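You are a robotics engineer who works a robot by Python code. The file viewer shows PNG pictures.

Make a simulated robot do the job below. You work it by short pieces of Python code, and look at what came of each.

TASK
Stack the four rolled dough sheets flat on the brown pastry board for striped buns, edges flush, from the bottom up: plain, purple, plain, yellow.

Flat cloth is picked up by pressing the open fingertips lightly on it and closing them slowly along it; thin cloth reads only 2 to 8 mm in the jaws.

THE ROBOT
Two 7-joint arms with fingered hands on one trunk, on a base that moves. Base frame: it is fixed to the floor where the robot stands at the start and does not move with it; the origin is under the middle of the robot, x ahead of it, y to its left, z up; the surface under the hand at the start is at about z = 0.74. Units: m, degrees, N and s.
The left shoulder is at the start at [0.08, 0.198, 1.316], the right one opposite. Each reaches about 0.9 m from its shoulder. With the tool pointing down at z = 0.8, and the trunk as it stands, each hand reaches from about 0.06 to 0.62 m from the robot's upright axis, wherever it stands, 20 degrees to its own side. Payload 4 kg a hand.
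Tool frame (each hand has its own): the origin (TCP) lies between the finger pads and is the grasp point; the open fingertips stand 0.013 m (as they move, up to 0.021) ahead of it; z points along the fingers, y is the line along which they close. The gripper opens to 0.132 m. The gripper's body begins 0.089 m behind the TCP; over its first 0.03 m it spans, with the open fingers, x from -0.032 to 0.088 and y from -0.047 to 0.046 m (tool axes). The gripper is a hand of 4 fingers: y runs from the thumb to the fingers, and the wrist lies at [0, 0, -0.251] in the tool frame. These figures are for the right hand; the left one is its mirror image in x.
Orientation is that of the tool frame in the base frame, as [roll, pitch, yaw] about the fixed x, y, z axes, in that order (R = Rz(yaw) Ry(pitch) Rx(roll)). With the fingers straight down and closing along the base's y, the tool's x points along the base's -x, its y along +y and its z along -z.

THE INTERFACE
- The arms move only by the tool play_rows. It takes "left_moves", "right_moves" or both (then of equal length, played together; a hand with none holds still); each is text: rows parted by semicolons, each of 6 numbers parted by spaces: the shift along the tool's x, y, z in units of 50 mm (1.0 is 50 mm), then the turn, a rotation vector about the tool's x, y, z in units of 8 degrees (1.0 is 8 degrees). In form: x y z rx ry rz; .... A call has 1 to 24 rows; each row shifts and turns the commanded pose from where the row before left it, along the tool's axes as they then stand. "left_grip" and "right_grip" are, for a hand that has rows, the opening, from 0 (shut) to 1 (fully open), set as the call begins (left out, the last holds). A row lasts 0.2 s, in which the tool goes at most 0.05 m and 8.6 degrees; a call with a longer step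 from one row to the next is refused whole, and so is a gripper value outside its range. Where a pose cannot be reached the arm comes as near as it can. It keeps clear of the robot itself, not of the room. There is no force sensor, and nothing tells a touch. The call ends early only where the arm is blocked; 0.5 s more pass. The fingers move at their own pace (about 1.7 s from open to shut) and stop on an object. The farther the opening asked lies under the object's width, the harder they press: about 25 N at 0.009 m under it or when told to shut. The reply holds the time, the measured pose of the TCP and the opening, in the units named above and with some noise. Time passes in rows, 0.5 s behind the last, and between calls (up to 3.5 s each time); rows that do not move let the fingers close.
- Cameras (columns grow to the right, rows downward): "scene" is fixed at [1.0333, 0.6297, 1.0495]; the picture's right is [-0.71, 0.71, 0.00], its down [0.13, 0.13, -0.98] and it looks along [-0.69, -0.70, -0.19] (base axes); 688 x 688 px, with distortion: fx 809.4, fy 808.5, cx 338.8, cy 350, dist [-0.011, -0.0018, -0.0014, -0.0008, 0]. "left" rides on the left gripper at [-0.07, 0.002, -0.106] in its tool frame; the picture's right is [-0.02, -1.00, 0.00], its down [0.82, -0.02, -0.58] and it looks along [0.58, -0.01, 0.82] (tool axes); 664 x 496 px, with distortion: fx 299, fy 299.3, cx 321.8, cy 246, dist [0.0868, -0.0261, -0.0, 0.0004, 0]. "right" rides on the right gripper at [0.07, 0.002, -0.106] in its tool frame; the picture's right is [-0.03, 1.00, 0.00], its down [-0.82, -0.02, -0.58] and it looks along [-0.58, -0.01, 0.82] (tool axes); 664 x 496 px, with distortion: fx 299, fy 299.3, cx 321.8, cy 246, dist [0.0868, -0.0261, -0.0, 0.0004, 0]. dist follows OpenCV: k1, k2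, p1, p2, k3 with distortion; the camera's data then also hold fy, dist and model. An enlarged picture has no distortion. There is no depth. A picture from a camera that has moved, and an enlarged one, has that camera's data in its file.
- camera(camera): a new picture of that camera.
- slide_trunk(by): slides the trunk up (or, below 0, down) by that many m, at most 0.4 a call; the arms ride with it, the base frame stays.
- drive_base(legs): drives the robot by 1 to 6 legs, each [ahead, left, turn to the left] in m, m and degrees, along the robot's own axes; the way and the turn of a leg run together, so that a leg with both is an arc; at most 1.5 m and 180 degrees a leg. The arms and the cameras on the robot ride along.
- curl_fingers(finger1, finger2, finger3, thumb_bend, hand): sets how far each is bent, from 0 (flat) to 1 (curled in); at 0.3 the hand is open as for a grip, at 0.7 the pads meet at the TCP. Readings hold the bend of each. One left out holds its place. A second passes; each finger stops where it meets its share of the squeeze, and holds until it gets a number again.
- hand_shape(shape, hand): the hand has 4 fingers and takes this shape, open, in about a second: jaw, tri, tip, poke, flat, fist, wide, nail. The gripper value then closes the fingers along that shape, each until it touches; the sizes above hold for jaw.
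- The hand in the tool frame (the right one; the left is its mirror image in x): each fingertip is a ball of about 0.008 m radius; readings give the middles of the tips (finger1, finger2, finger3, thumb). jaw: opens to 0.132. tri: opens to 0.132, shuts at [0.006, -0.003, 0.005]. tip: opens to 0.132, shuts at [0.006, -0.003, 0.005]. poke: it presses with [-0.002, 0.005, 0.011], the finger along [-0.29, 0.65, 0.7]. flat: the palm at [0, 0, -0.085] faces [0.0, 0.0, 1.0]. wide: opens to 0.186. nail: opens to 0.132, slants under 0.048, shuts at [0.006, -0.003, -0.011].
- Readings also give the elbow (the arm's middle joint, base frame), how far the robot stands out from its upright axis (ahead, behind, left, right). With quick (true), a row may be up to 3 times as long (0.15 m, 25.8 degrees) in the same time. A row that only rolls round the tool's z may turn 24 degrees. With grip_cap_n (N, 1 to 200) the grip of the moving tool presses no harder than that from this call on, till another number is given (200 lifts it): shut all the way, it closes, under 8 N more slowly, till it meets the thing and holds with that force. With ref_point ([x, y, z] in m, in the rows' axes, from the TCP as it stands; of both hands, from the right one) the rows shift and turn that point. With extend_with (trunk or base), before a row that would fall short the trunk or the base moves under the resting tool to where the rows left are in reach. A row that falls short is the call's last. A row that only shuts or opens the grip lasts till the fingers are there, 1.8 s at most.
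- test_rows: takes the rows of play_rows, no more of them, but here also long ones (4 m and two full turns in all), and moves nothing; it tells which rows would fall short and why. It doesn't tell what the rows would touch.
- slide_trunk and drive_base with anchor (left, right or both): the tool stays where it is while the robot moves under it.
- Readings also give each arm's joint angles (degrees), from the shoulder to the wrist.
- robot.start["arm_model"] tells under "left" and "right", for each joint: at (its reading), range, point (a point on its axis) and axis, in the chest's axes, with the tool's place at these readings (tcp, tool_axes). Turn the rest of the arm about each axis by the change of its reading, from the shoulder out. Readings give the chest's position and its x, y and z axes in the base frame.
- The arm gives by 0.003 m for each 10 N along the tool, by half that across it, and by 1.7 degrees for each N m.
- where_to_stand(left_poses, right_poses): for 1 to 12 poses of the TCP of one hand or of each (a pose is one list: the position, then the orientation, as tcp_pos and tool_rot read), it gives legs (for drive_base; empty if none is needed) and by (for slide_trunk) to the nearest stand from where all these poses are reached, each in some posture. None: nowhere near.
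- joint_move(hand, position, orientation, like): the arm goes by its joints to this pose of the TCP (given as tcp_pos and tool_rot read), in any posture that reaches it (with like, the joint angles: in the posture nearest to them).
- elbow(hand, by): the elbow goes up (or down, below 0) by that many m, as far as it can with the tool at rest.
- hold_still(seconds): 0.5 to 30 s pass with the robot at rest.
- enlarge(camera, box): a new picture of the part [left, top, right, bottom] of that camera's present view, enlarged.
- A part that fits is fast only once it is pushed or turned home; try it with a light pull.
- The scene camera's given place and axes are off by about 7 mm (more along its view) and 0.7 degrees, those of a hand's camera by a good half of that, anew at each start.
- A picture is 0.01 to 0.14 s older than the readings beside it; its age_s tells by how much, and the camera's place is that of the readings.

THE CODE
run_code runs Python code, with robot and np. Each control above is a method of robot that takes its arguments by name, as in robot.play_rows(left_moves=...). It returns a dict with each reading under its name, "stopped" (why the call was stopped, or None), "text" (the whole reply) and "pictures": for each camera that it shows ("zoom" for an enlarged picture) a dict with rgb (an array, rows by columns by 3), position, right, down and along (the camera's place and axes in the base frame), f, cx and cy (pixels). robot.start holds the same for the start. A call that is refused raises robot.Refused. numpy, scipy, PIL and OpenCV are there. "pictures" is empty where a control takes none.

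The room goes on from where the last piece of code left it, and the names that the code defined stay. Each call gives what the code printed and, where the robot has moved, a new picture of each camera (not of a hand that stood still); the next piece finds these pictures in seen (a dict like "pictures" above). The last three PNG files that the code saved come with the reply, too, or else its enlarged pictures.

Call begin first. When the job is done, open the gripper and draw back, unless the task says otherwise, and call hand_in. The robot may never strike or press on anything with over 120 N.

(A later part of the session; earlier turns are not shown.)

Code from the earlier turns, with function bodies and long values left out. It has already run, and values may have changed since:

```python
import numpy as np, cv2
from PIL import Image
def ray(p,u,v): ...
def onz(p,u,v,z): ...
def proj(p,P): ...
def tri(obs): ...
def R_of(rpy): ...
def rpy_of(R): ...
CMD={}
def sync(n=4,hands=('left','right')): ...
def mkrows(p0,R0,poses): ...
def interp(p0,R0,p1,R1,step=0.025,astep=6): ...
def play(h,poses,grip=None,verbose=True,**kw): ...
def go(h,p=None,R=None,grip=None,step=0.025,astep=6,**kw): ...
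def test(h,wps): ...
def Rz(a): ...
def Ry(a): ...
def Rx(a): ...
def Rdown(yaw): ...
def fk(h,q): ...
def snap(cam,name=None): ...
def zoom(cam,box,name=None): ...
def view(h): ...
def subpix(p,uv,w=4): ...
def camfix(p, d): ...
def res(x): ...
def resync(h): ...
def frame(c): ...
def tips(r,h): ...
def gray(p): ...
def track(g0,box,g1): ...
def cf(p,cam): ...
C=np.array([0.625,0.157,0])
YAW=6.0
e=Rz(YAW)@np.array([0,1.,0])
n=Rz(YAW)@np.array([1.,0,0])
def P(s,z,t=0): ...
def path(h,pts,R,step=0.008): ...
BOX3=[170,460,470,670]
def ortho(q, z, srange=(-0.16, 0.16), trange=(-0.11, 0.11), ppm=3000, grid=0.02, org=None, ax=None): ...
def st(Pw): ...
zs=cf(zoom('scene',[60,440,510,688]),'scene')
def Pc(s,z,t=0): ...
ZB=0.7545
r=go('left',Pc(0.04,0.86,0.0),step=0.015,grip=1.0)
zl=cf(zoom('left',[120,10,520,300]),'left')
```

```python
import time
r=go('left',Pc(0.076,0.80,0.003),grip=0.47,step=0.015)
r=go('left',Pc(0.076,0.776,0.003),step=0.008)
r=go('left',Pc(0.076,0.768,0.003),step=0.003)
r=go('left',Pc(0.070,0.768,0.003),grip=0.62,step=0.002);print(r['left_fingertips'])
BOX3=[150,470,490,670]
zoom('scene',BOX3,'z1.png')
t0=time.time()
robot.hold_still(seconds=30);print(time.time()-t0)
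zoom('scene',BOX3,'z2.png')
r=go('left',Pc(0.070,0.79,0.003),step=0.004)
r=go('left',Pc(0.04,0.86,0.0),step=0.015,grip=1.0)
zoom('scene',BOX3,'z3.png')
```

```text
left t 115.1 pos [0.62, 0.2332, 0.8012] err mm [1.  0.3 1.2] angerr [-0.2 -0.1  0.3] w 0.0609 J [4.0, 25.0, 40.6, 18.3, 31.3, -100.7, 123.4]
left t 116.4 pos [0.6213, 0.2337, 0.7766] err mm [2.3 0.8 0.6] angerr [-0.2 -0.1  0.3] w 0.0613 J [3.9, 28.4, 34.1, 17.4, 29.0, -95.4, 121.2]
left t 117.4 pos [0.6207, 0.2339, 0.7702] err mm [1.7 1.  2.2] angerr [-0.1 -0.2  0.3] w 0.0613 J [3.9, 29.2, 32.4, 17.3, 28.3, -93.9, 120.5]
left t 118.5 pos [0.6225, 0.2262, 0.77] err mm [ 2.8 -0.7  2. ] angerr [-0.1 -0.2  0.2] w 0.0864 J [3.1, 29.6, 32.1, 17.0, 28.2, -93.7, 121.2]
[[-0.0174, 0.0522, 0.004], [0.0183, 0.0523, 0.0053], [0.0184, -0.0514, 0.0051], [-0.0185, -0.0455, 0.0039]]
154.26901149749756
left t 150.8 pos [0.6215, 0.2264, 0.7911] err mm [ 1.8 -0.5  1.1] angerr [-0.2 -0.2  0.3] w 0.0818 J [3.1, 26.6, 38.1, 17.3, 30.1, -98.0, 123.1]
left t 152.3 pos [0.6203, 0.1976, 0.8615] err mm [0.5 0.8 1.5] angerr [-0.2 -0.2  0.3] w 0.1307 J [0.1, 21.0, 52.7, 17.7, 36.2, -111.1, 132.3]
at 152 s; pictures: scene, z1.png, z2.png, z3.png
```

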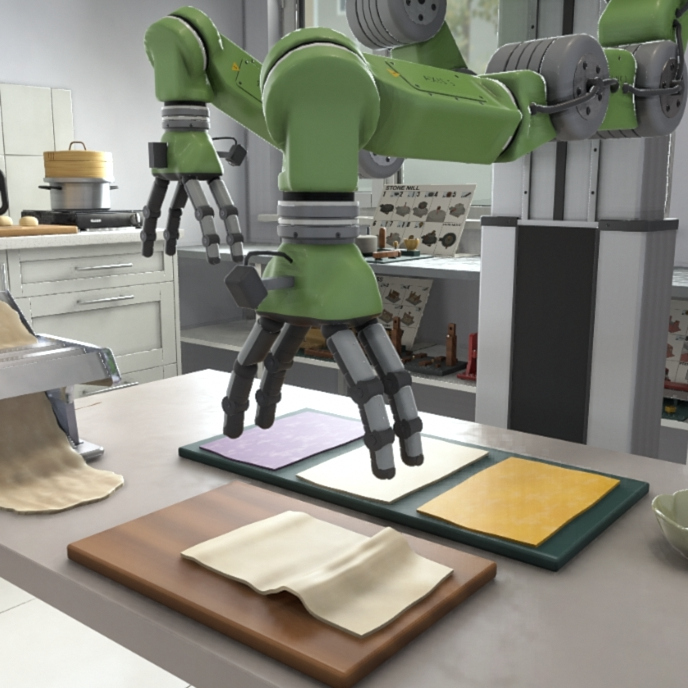

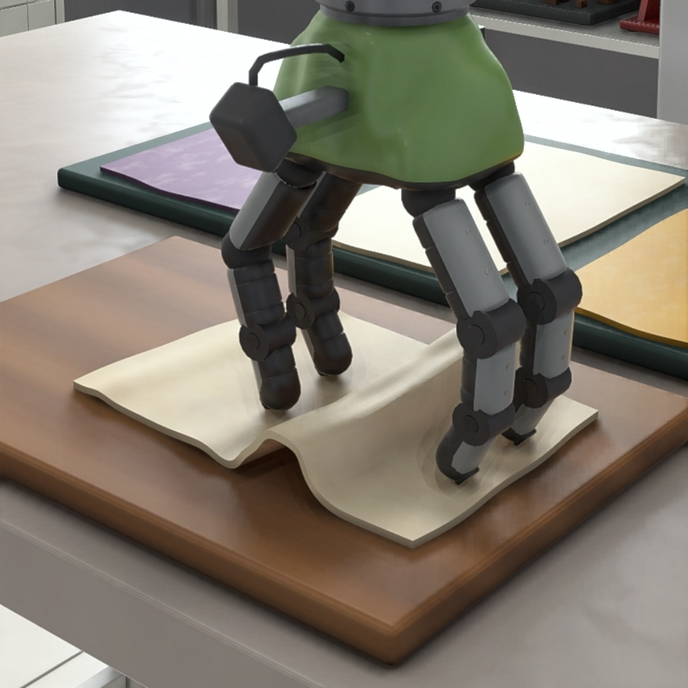

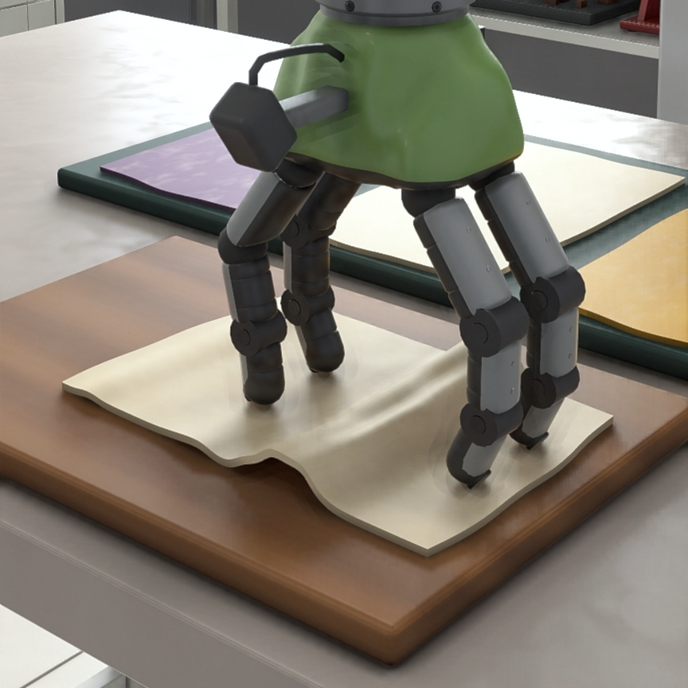

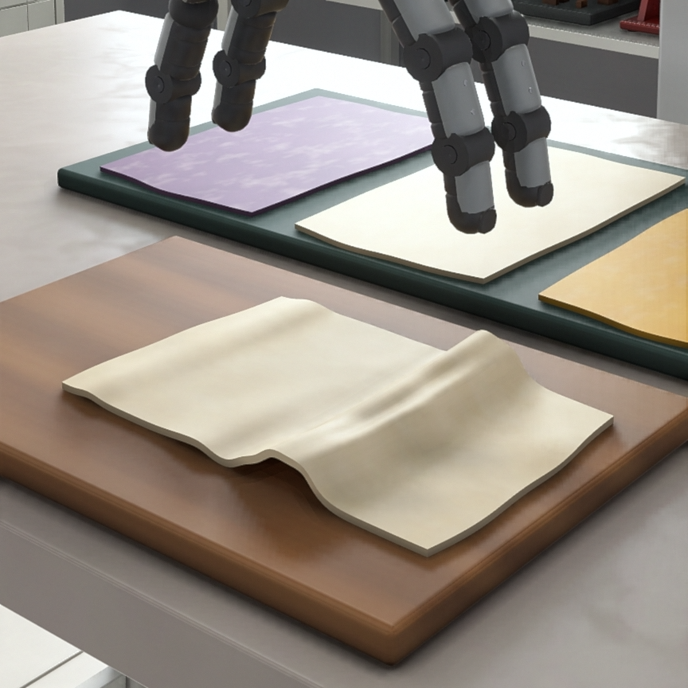

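```python
def sview(name=None,z=None,box=(100,460,500,670)):
    zs=cf(zoom('scene',box),'scene')
    im=ortho(zs,(ZB+0.003) if z is None else z,srange=(-0.13,0.16),trange=(-0.11,0.085))
    if name: Image.fromarray(im).save(name)
    return im
zl=cf(zoom('left',[120,10,520,300]),'left')
Image.fromarray(ortho(zl,ZB+0.003)).save('o1.png')
a=sview()
r=go('left',Pc(0.076,0.80,-0.03),grip=0.1,step=0.015)
r=go('left',Pc(0.076,0.79,-0.03),step=0.008)
r=go('left',Pc(0.076,0.7695,-0.03),step=0.003);print(r['left_fingertips'])
zoom('scene',BOX3,'z1.png')
r=go('left',Pc(0.076,0.80,-0.03),step=0.006)
r=go('left',Pc(0.04,0.86,0.0),step=0.02)
b=sview()
Image.fromarray(np.vstack([a,b])).save('o2.png')
```

```text
left t 154.1 pos [0.5891, 0.228, 0.8009] err mm [ 2.9 -1.4  0.9] angerr [-0.2 -0.1  0.3] w 0.028 J [3.6, 12.5, 52.1, 22.0, 33.0, -104.4, 125.5]
left t 155.1 pos [0.5876, 0.2307, 0.7905] err mm [1.4 1.3 0.5] angerr [-0.2 -0.1  0.3] w 0.0117 J [3.7, 13.0, 50.3, 21.9, 32.2, -102.6, 124.5]
left t 156.9 pos [0.5879, 0.2293, 0.77] err mm [ 1.7 -0.1  0.5] angerr [-0.2 -0.2  0.3] w 0.0123 J [3.7, 15.1, 46.0, 21.3, 30.3, -98.5, 122.7]
[[-0.0183, 0.0135, 0.0052], [0.0178, 0.0145, 0.0051], [0.0186, -0.0134, 0.0049], [-0.0191, -0.0132, 0.0063]]
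left t 158.6 pos [0.5879, 0.2291, 0.8012] err mm [ 1.7 -0.3  1.2] angerr [-0.2 -0.2  0.3] w 0.0126 J [3.7, 12.4, 52.5, 21.5, 32.9, -104.1, 125.2]
left t 159.8 pos [0.6189, 0.1964, 0.8634] err mm [-0.9 -0.4  3.4] angerr [-0.1 -0.2  0.3] w 0.0126 J [0.0, 20.3, 54.8, 16.0, 35.9, -110.6, 132.2]
at 160 s; pictures: scene, left, o1.png, z1.png, o2.png
```

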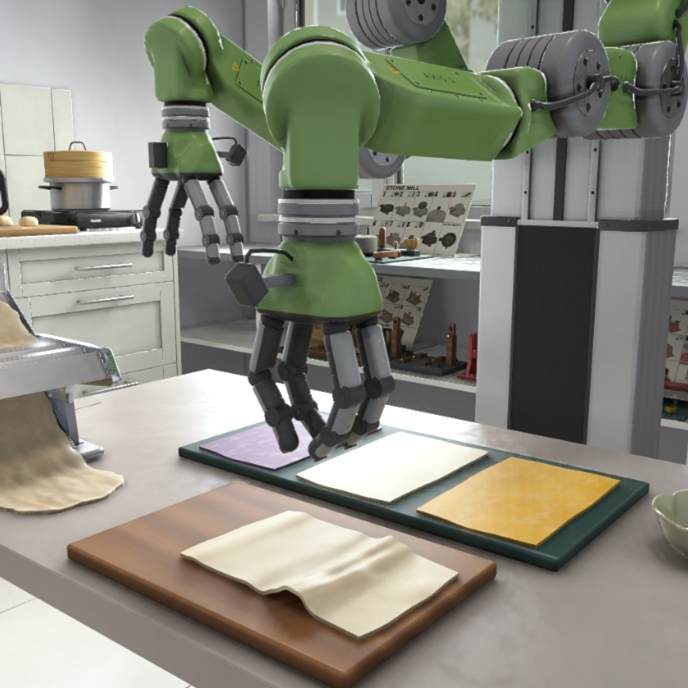

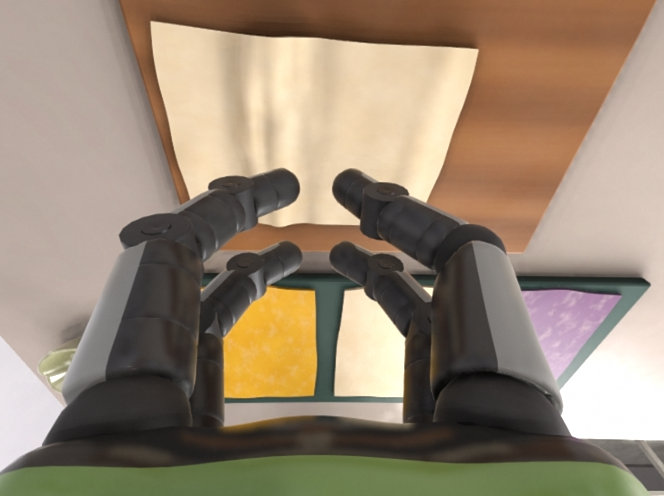

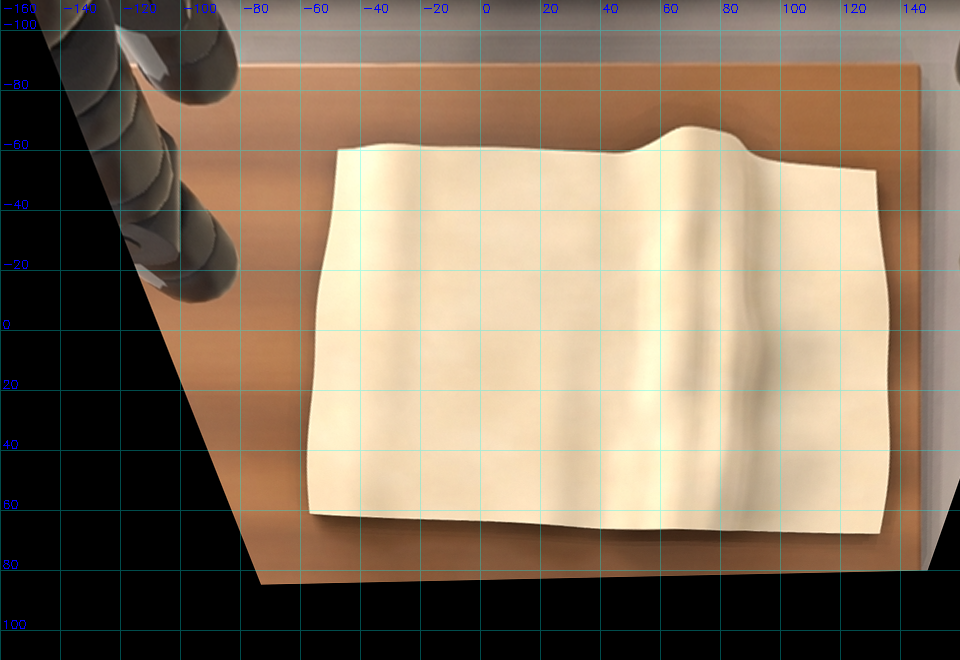

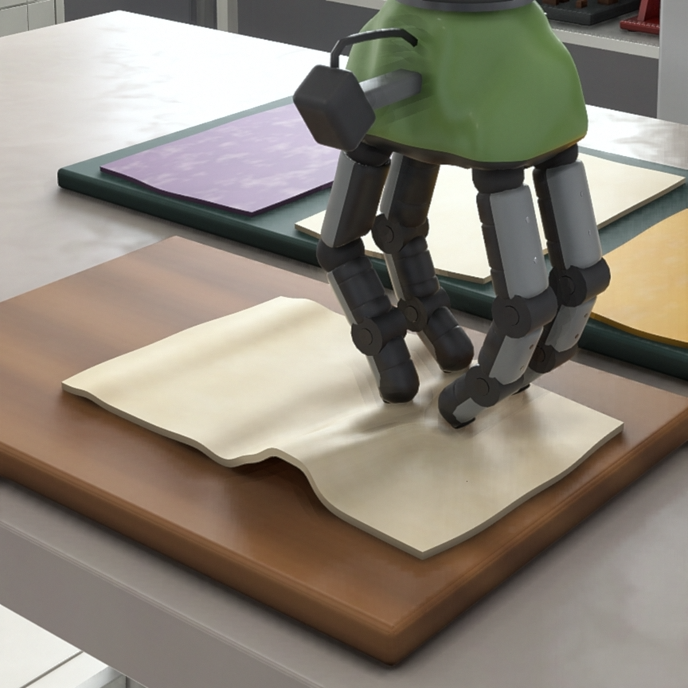

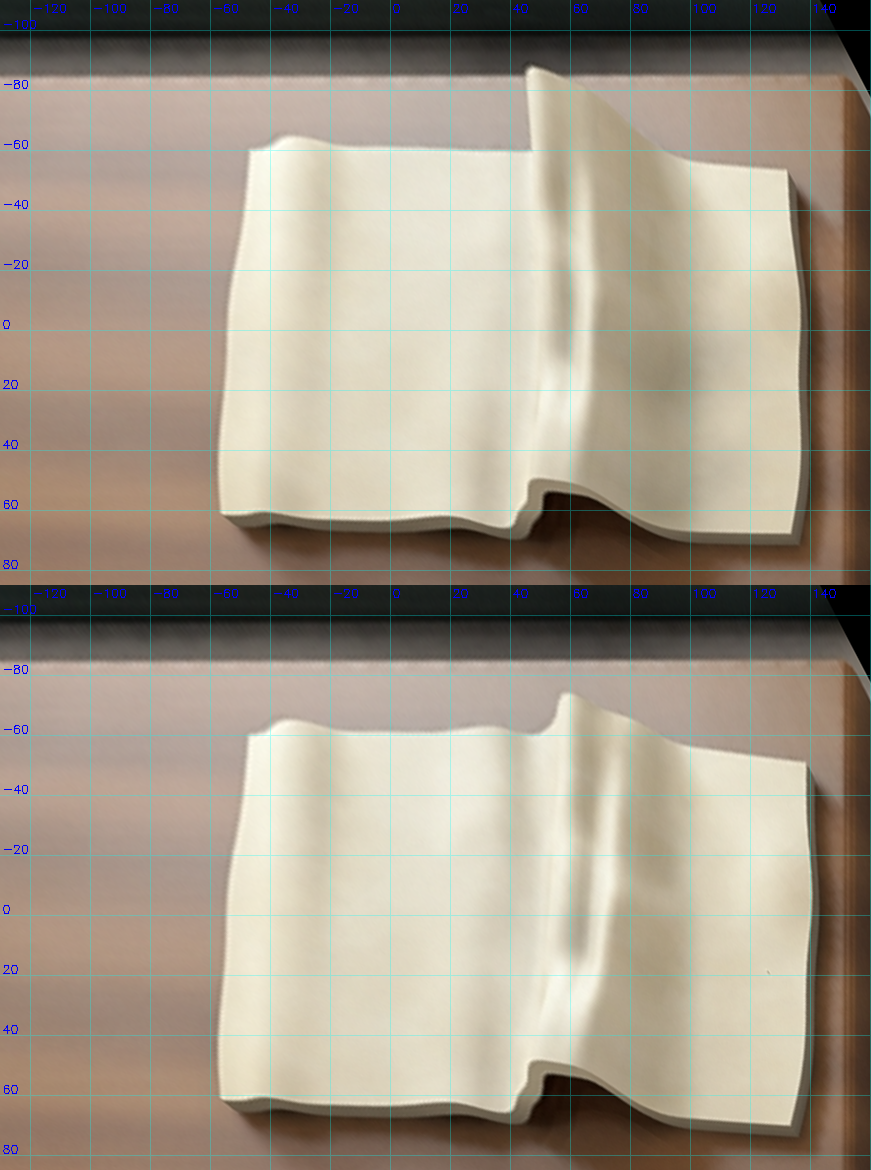

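```python
def pat(pts,zp,zup=0.012,R=None,dwell=1):
    R=Rdown(YAW) if R is None else R
    poses=[];p0,R0=CMD['left']
    for (s_,t_) in pts:
        for q,stp in [(Pc(s_,zp+zup,t_),0.02),(Pc(s_,zp+0.004,t_),0.008),(Pc(s_,zp,t_),0.004)]:
            poses+=interp(p0,R0,q,R,stp);p0,R0=poses[-1]
        poses+=[poses[-1]]*(dwell+1)
        poses+=interp(p0,R0,Pc(s_,zp+zup,t_),R,0.012);p0,R0=poses[-1]
    return play('left',poses)
r=go('left',Pc(0.072,0.80,0.035),grip=0.04,step=0.02)
pat([(0.070,0.035),(0.073,0.015),(0.075,-0.01),(0.076,-0.036)],0.769,zup=0.016)
r=go('left',Pc(0.04,0.86,0.0),step=0.02)
b=sview('o2.png');zoom('scene',BOX3,'z1.png')
```

```text
left t 161.7 pos [0.6523, 0.2295, 0.801] err mm [ 1.  -2.8  1. ] angerr [-0.2 -0.1  0.3] w 0.0057 J [3.3, 39.7, 27.4, 12.5, 28.9, -95.1, 121.6]
left t 170.3 pos [0.5808, 0.2275, 0.787] err mm [ 0.5 -1.3  2. ] angerr [-0.2 -0.2  0.3] w 0.0058 J [3.6, 10.5, 53.4, 21.6, 32.3, -102.9, 124.8]
left t 171.7 pos [0.6202, 0.1969, 0.8621] err mm [0.4 0.1 2.1] angerr [-0.2 -0.1  0.3] w 0.0063 J [0.0, 21.1, 55.8, 13.3, 35.4, -109.4, 131.5]
at 172 s; pictures: scene, left, o2.png, z1.png
```

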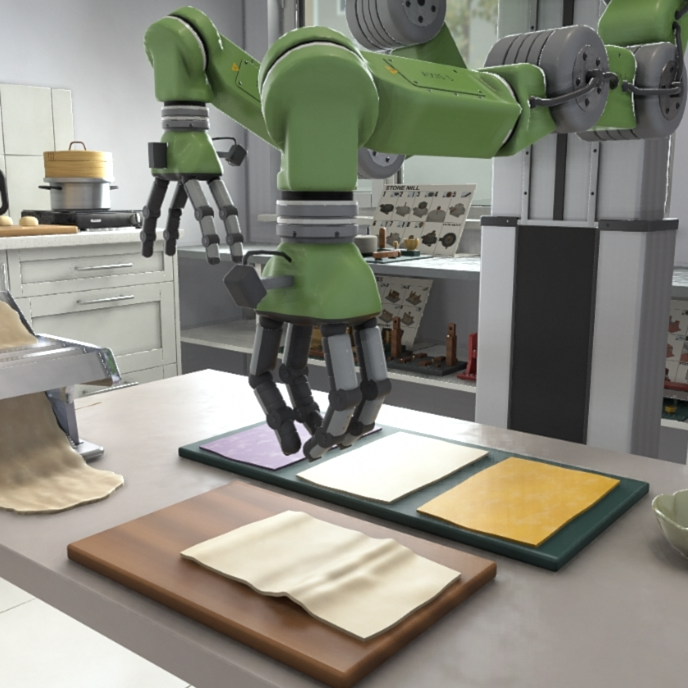

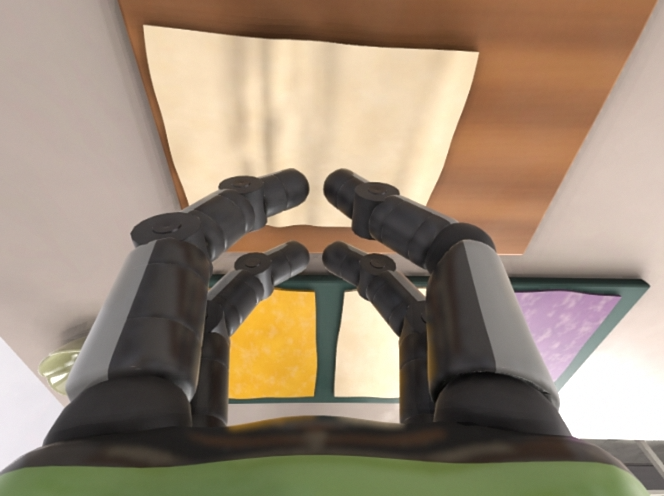

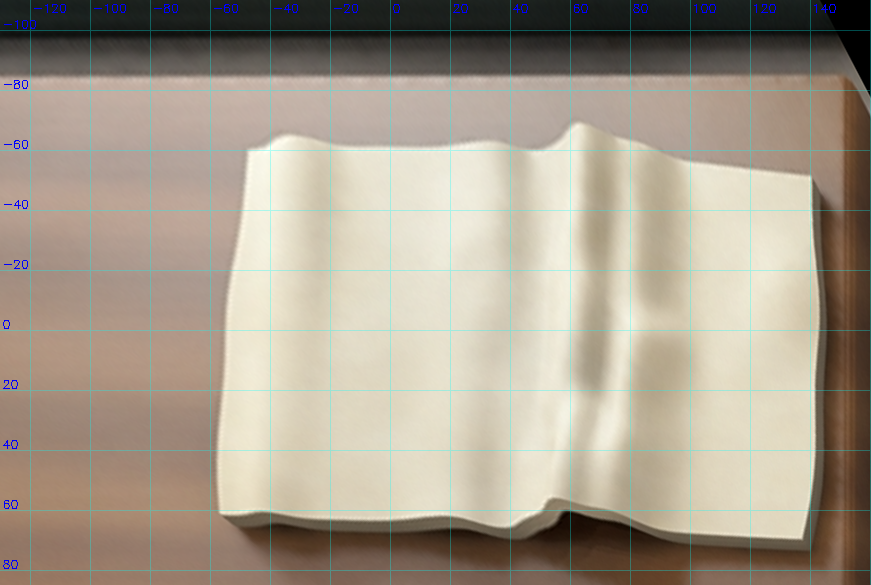

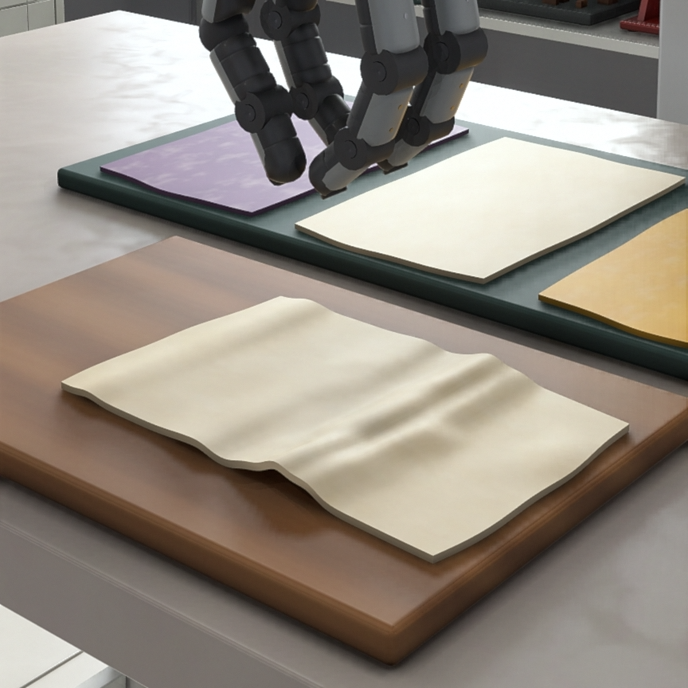

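```python
r=go('left',Pc(0.072,0.785,0.040),grip=0.05,step=0.02)
r=go('left',Pc(0.072,0.7685,0.040),step=0.004);print(r['left_fingertips'])
zoom('scene',BOX3,'z1.png')
robot.hold_still(seconds=12)
r=go('left',Pc(0.072,0.785,0.040),step=0.006)
r=go('left',Pc(0.04,0.86,0.0),step=0.02)
b2=sview();Image.fromarray(np.vstack([b,b2])).save('o2.png')
```

```text
left t 173.3 pos [0.6565, 0.2326, 0.7871] err mm [ 0.2 -0.2  2.1] angerr [-0.2 -0.1  0.3] w 0.007 J [3.6, 45.8, 19.2, 11.1, 27.0, -90.5, 119.5]
left t 174.8 pos [0.6583, 0.2316, 0.7715] err mm [ 2.  -1.2  3. ] angerr [-0.2 -0.2  0.3] w 0.0071 J [3.4, 50.0, 10.8, 13.4, 26.0, -88.0, 118.5]
[[-0.0174, 0.0111, 0.0047], [0.0173, 0.0109, 0.005], [0.0185, -0.0108, 0.0052], [-0.0193, -0.0122, 0.0053]]
left t 187.8 pos [0.6573, 0.2317, 0.786] err mm [ 1.  -1.1  1. ] angerr [-0.2 -0.2  0.3] w 0.0069 J [3.6, 44.1, 20.5, 13.2, 27.8, -92.5, 120.3]
left t 189.3 pos [0.6202, 0.1978, 0.862] err mm [0.4 1.  2. ] angerr [-0.2 -0.2  0.3] w 0.0069 J [0.1, 20.3, 54.4, 18.7, 37.7, -113.9, 133.7]
at 189 s; pictures: scene, z1.png, o2.png
```

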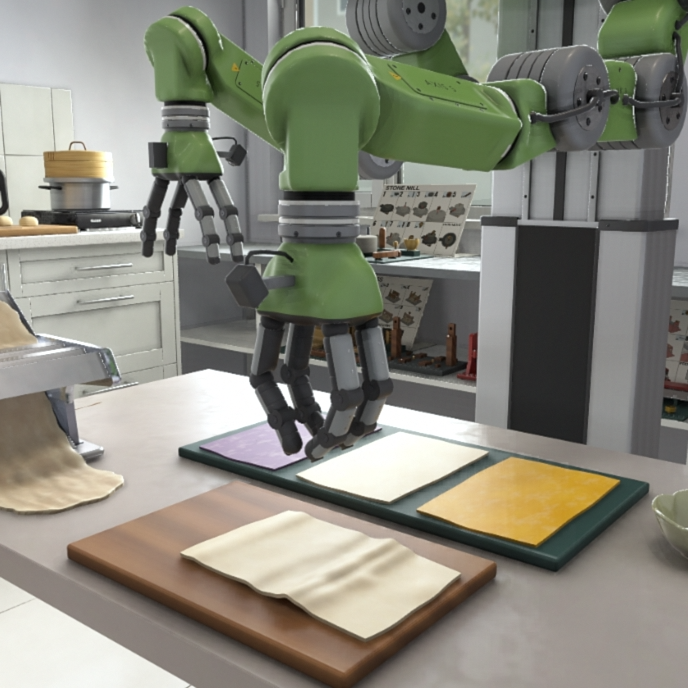

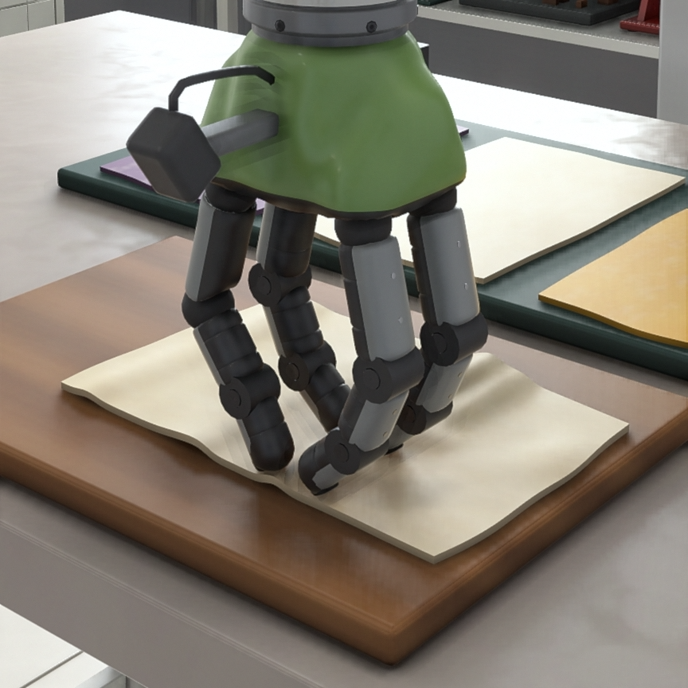

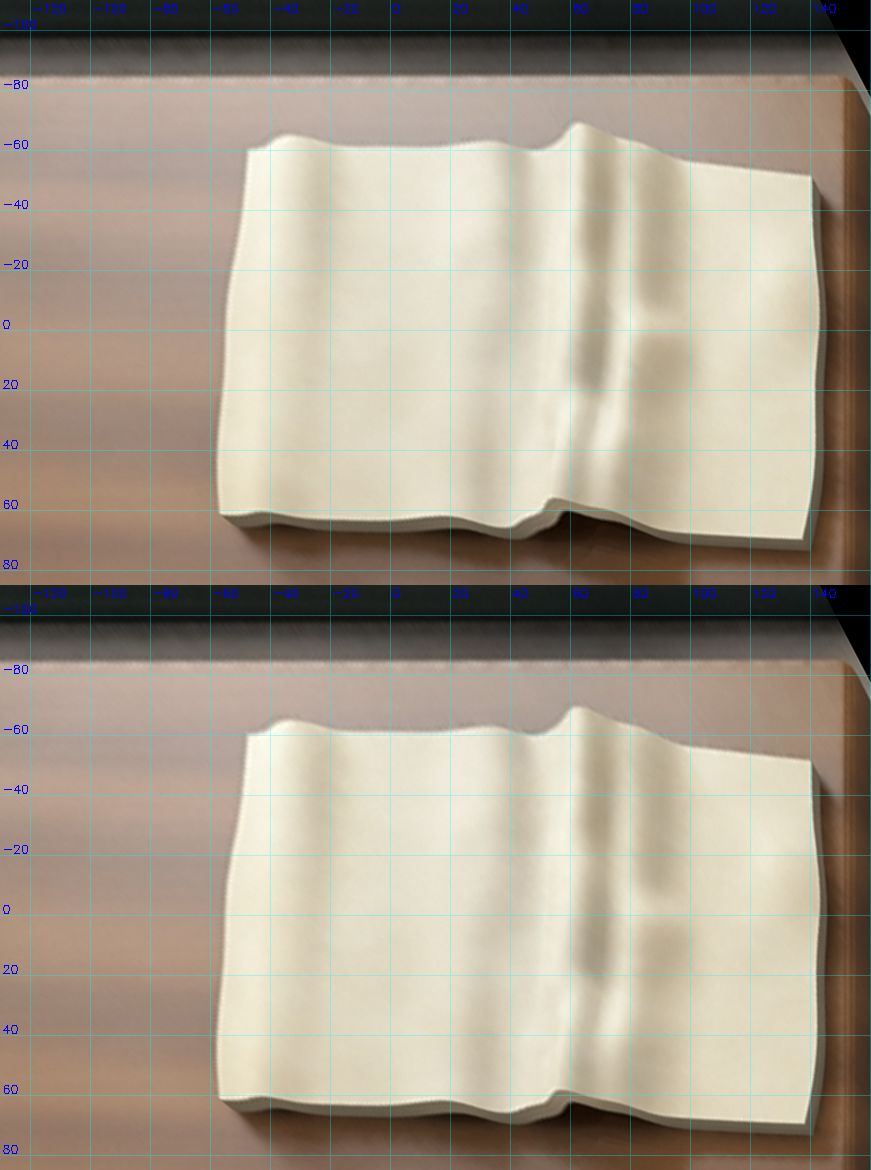

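```python
r=go('left',Pc(0.043,0.80,0.004),Rdown(YAW+2),grip=1.0,step=0.015)
r=go('left',step=0.015)
r=go('left',Pc(0.043,0.776,0.004),step=0.008);print(r['left_fingertips'])
r=go('left',Pc(0.043,0.7675,0.004),step=0.003);print(r['left_fingertips'])
zoom('scene',BOX3,'z1.png')
r=go('left',Pc(0.023,0.7675,0.0),Rdown(YAW+1),step=0.003);print(r['left_fingertips'])
zoom('scene',BOX3,'z2.png')
```

```text
left t 190.7 pos [0.626, 0.1984, 0.7999] err mm [ 2.5 -1.8 -0.1] angerr [-0.3 -0.1  0.2] w 0.1181 J [0.3, 25.5, 42.4, 16.4, 31.6, -101.2, 129.1]
left t 191.2 pos [0.6258, 0.1983, 0.7998] err mm [ 2.3 -1.9 -0.2] angerr [-0.3 -0.2  0.2] w 0.1315 J [0.3, 25.4, 42.5, 16.5, 31.6, -101.2, 129.1]
left t 192.3 pos [0.6248, 0.1995, 0.7765] err mm [ 1.3 -0.7  0.5] angerr [-0.3 -0.1  0.2] w 0.1315 J [0.3, 28.4, 37.3, 14.0, 28.9, -95.0, 126.4]
[[-0.0175, 0.0749, 0.0053], [0.0179, 0.0747, 0.005], [0.0186, -0.0736, 0.0047], [-0.02, -0.0741, 0.0053]]
left t 193.3 pos [0.6242, 0.1997, 0.7709] err mm [ 0.7 -0.5  3.4] angerr [-0.2 -0.2  0.2] w 0.1315 J [0.3, 28.9, 35.2, 16.0, 29.0, -95.4, 126.5]
[[-0.0175, 0.0749, 0.0053], [0.0181, 0.0752, 0.0046], [0.0186, -0.0736, 0.0047], [-0.02, -0.0741, 0.0053]]
left t 195.2 pos [0.6232, 0.1798, 0.7689] err mm [ 1.6 -0.1  1.4] angerr [ 0.  -0.1  0.6] w 0.1311 J [-1.9, 28.6, 35.6, 15.6, 28.8, -95.3, 128.1]
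[[-0.0175, 0.0749, 0.0053], [0.0181, 0.0752, 0.0046], [0.0182, -0.0749, 0.0049], [-0.0198, -0.0733, 0.0047]]
at 195 s; pictures: scene, left, z1.png, z2.png
```

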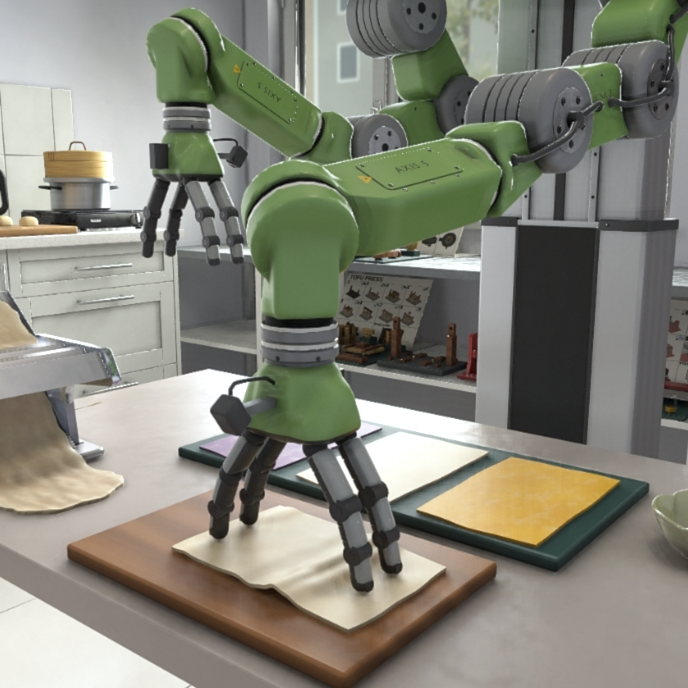

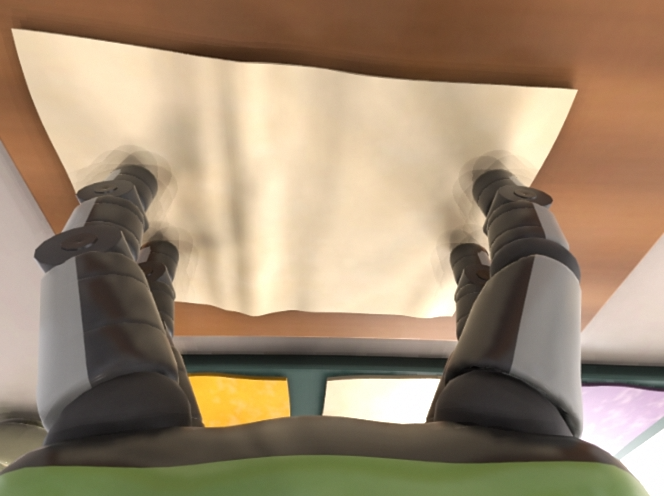

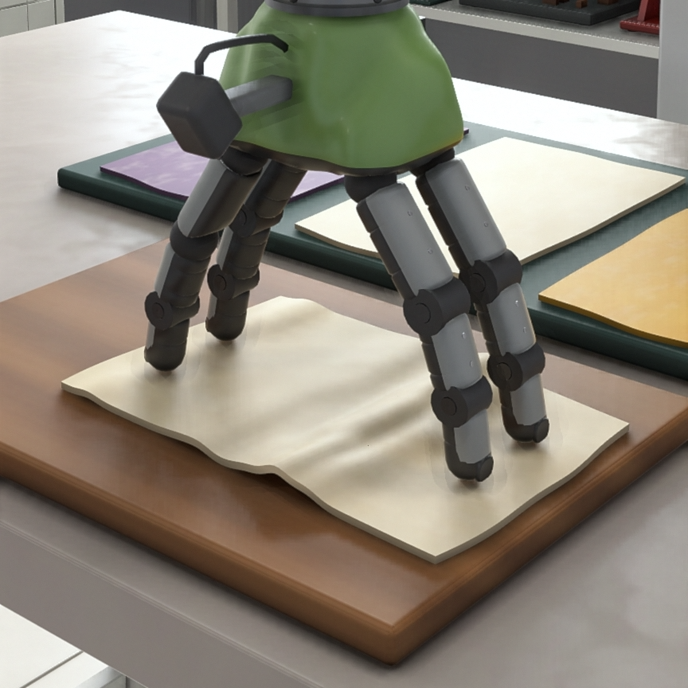

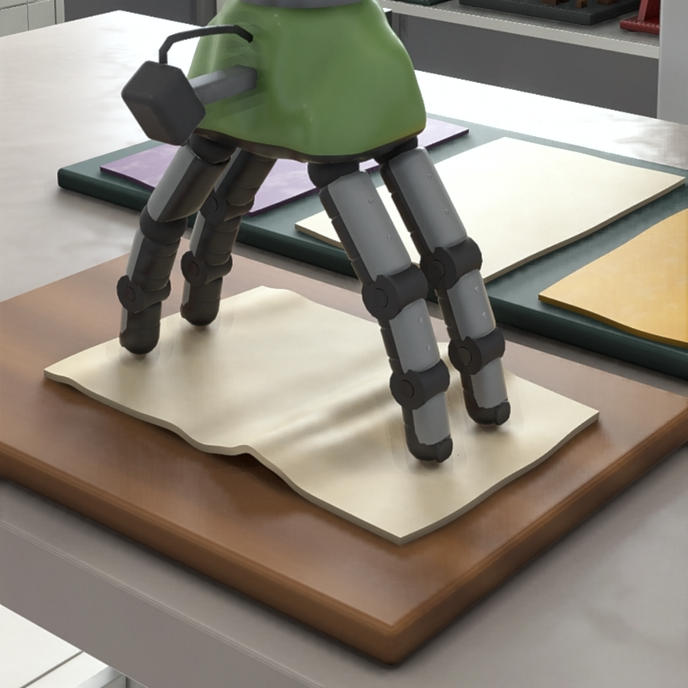

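```python
r=go('left',Pc(-0.005,0.7678,-0.004),Rdown(YAW+6),step=0.003,astep=0.6);print(r['left_fingertips'])
r=go('left',Pc(-0.005,0.79,-0.004),step=0.006)
def look(z=None,name='o1.png',s0=0.0):
    go('left',Pc(s0,0.865,0.005),Rdown(YAW),step=0.02,grip=1.0)
    zl=cf(zoom('left',[130,5,510,290]),'left')
    im=ortho(zl,ZB+0.003 if z is None else z,srange=(-0.15,0.15),trange=(-0.10,0.09))
    Image.fromarray(im).save(name); return zl
zl=look()
b=sview('o2.png',box=(90,460,490,670))
```

```text
left t 197.7 pos [0.6221, 0.1513, 0.7704] err mm [ 1.6 -0.3  2.6] angerr [-0.2 -0.4  0.2] w 0.1314 J [-4.8, 28.3, 36.8, 14.5, 28.6, -94.8, 135.5]
[[-0.0175, 0.0749, 0.0053], [0.0179, 0.0741, 0.0048], [0.0182, -0.072, 0.0059], [-0.018, -0.0739, 0.0056]]
left t 198.9 pos [0.6231, 0.1505, 0.7914] err mm [ 2.6 -1.1  1.4] angerr [-0.1 -0.4  0.2] w 0.1321 J [-4.9, 25.4, 41.4, 17.7, 31.4, -101.3, 138.5]
left t 200.1 pos [0.6315, 0.1552, 0.8683] err mm [ 2.5 -2.3  3.3] angerr [-0.4 -0.1  0.5] w 0.1321 J [-4.1, 24.8, 52.8, 14.5, 36.9, -111.9, 137.2]
at 200 s; pictures: scene, left, o1.png, o2.png
```

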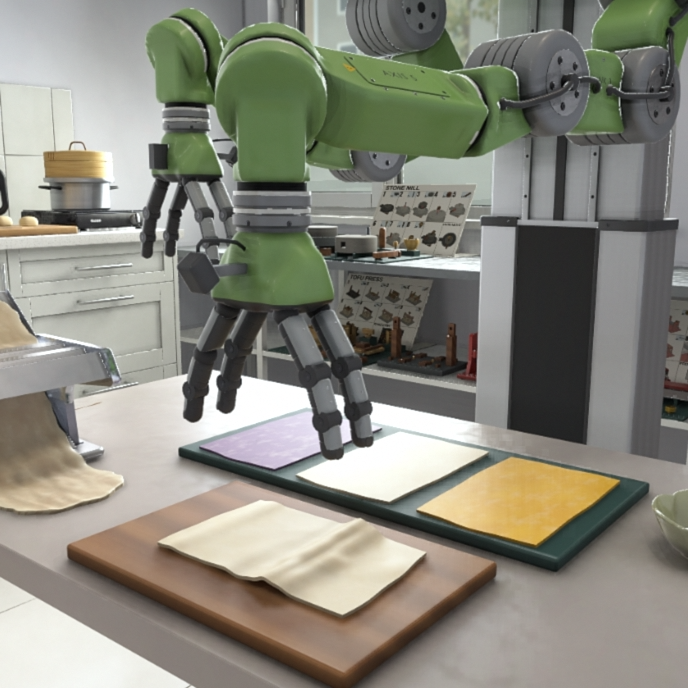

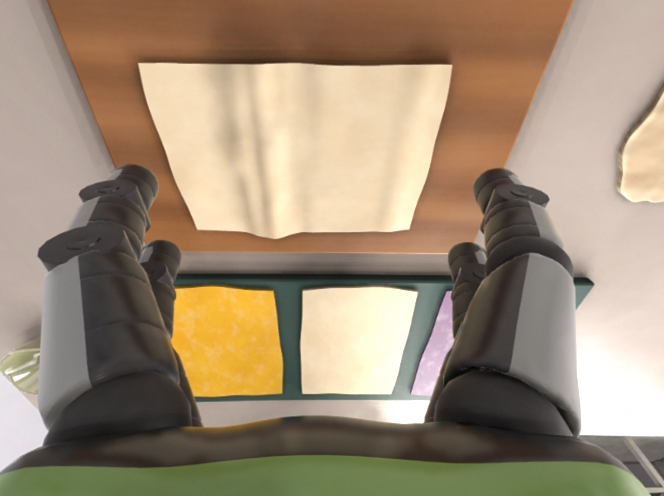

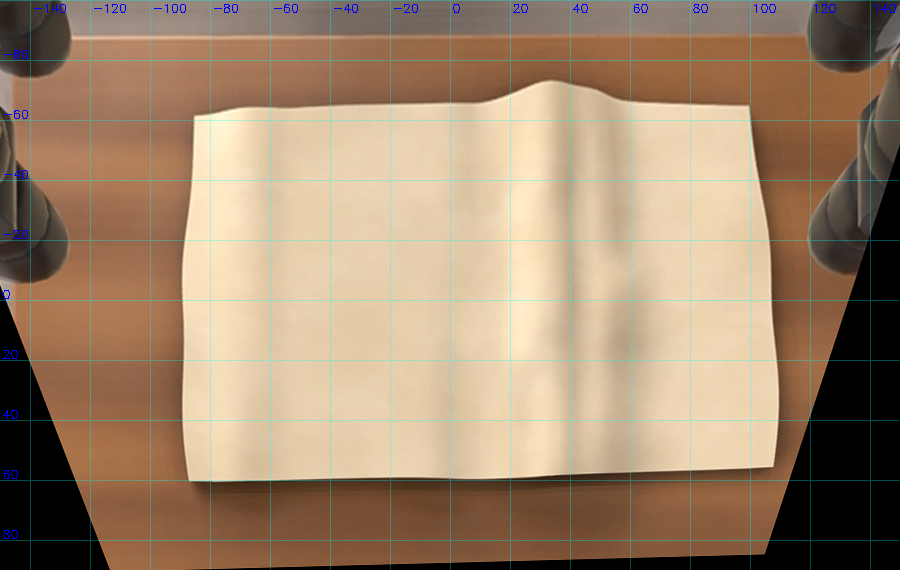

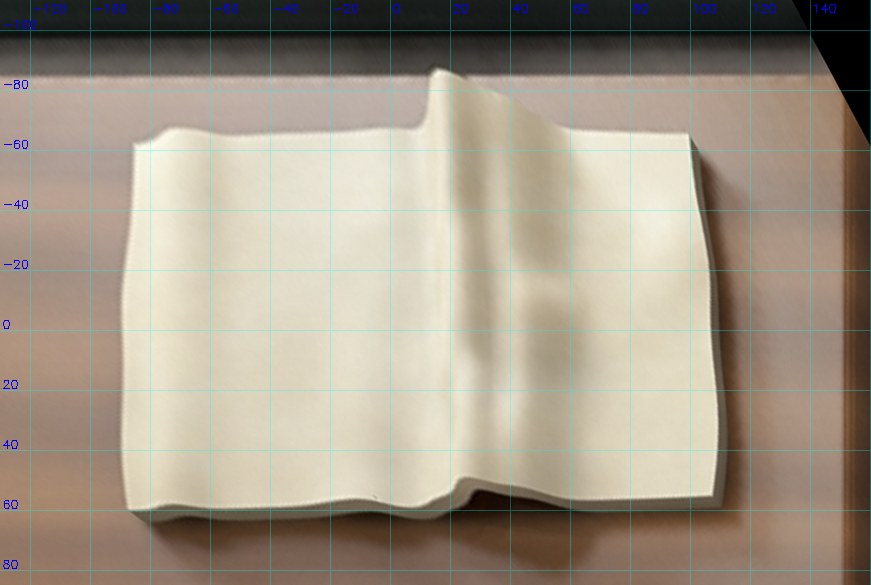

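```python
r=go('left',Pc(0.040,0.80,-0.04),grip=0.03,step=0.02)
r=go('left')
pat([(0.039,-0.040),(0.039,-0.022),(0.039,0.003),(0.038,0.020),(0.037,0.035),(0.039,-0.044)],0.7675,zup=0.016)
zl=look()
b=sview('o2.png',box=(90,460,490,670))
```

```text
left t 201.6 pos [0.5807, 0.1913, 0.8026] err mm [ 0.7 -1.3  2.6] angerr [-0.5 -0.2  0.6] w 0.0972 J [-0.4, 8.9, 58.4, 19.7, 33.6, -105.1, 130.1]
left t 202.4 pos [0.5801, 0.193, 0.8014] err mm [0.1 0.4 1.4] angerr [-0.4 -0.1  0.6] w 0.0726 J [-0.4, 8.9, 58.4, 19.7, 33.5, -105.1, 130.1]
left t 215.6 pos [0.5754, 0.1886, 0.7841] err mm [-0.8 -2.6  0.6] angerr [-0.4 -0.1  0.6] w 0.004 J [-0.6, 8.5, 53.1, 25.5, 33.6, -105.2, 130.4]
left t 217.3 pos [0.6309, 0.1585, 0.8669] err mm [1.9 1.  1.9] angerr [-0.4 -0.   0.6] w 0.1294 J [-4.0, 24.9, 51.7, 14.7, 36.4, -111.0, 136.6]
at 217 s; pictures: scene, o1.png, o2.png
```

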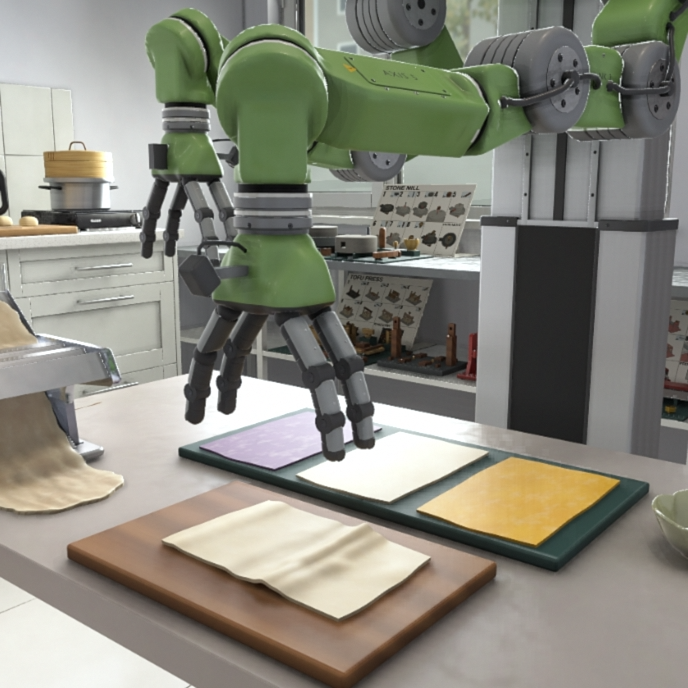

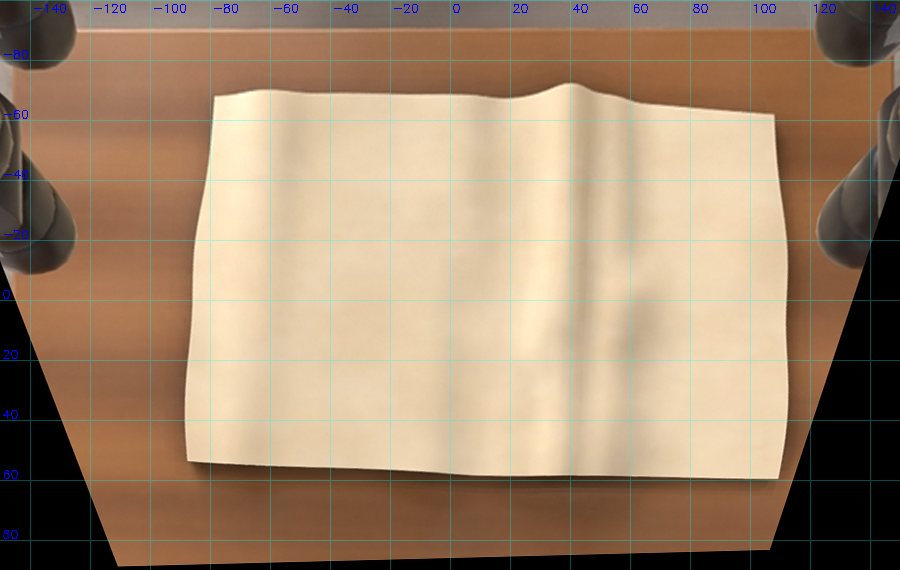

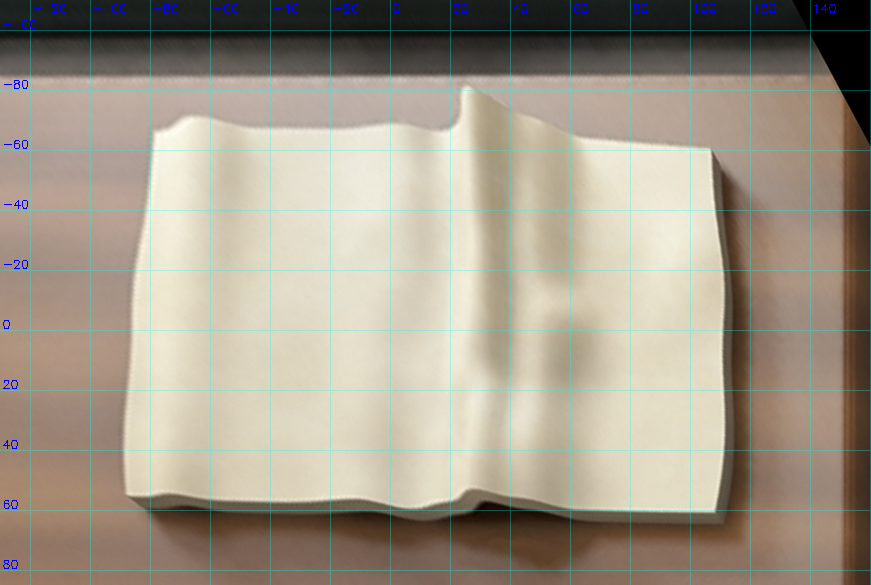

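```python
r=go('left',Pc(0.048,0.80,-0.045),step=0.02)
r=go('left',grip=0.02)
pat([(0.048,-0.044),(0.048,-0.028),(0.047,-0.012),(0.046,0.016),(0.045,0.033)],0.768,zup=0.014)
zl=look()
b=sview('o2.png',box=(90,460,490,670))
```

```text
left t 218.8 pos [0.5749, 0.1995, 0.8021] err mm [ 0.7 -0.5  2.1] angerr [-0.5 -0.2  0.6] w 0.1316 J [0.5, 7.5, 58.7, 20.6, 33.4, -104.6, 128.9]
left t 223.9 pos [0.5751, 0.1991, 0.8021] err mm [ 0.9 -0.9  2.1] angerr [-0.4 -0.1  0.6] w 0.0012 J [0.5, 7.5, 58.7, 20.6, 33.3, -104.6, 129.0]
left t 233.7 pos [0.6545, 0.2048, 0.7827] err mm [ 2.4 -0.4  0.7] angerr [-0.4 -0.1  0.6] w 0.0034 J [0.8, 42.7, 21.4, 14.0, 28.2, -93.0, 123.4]
left t 235.3 pos [0.6319, 0.1583, 0.8677] err mm [2.9 0.8 2.7] angerr [-0.4 -0.1  0.6] w 0.128 J [-3.9, 24.9, 49.8, 19.2, 38.3, -114.7, 138.5]
at 235 s; pictures: scene, o1.png, o2.png
```

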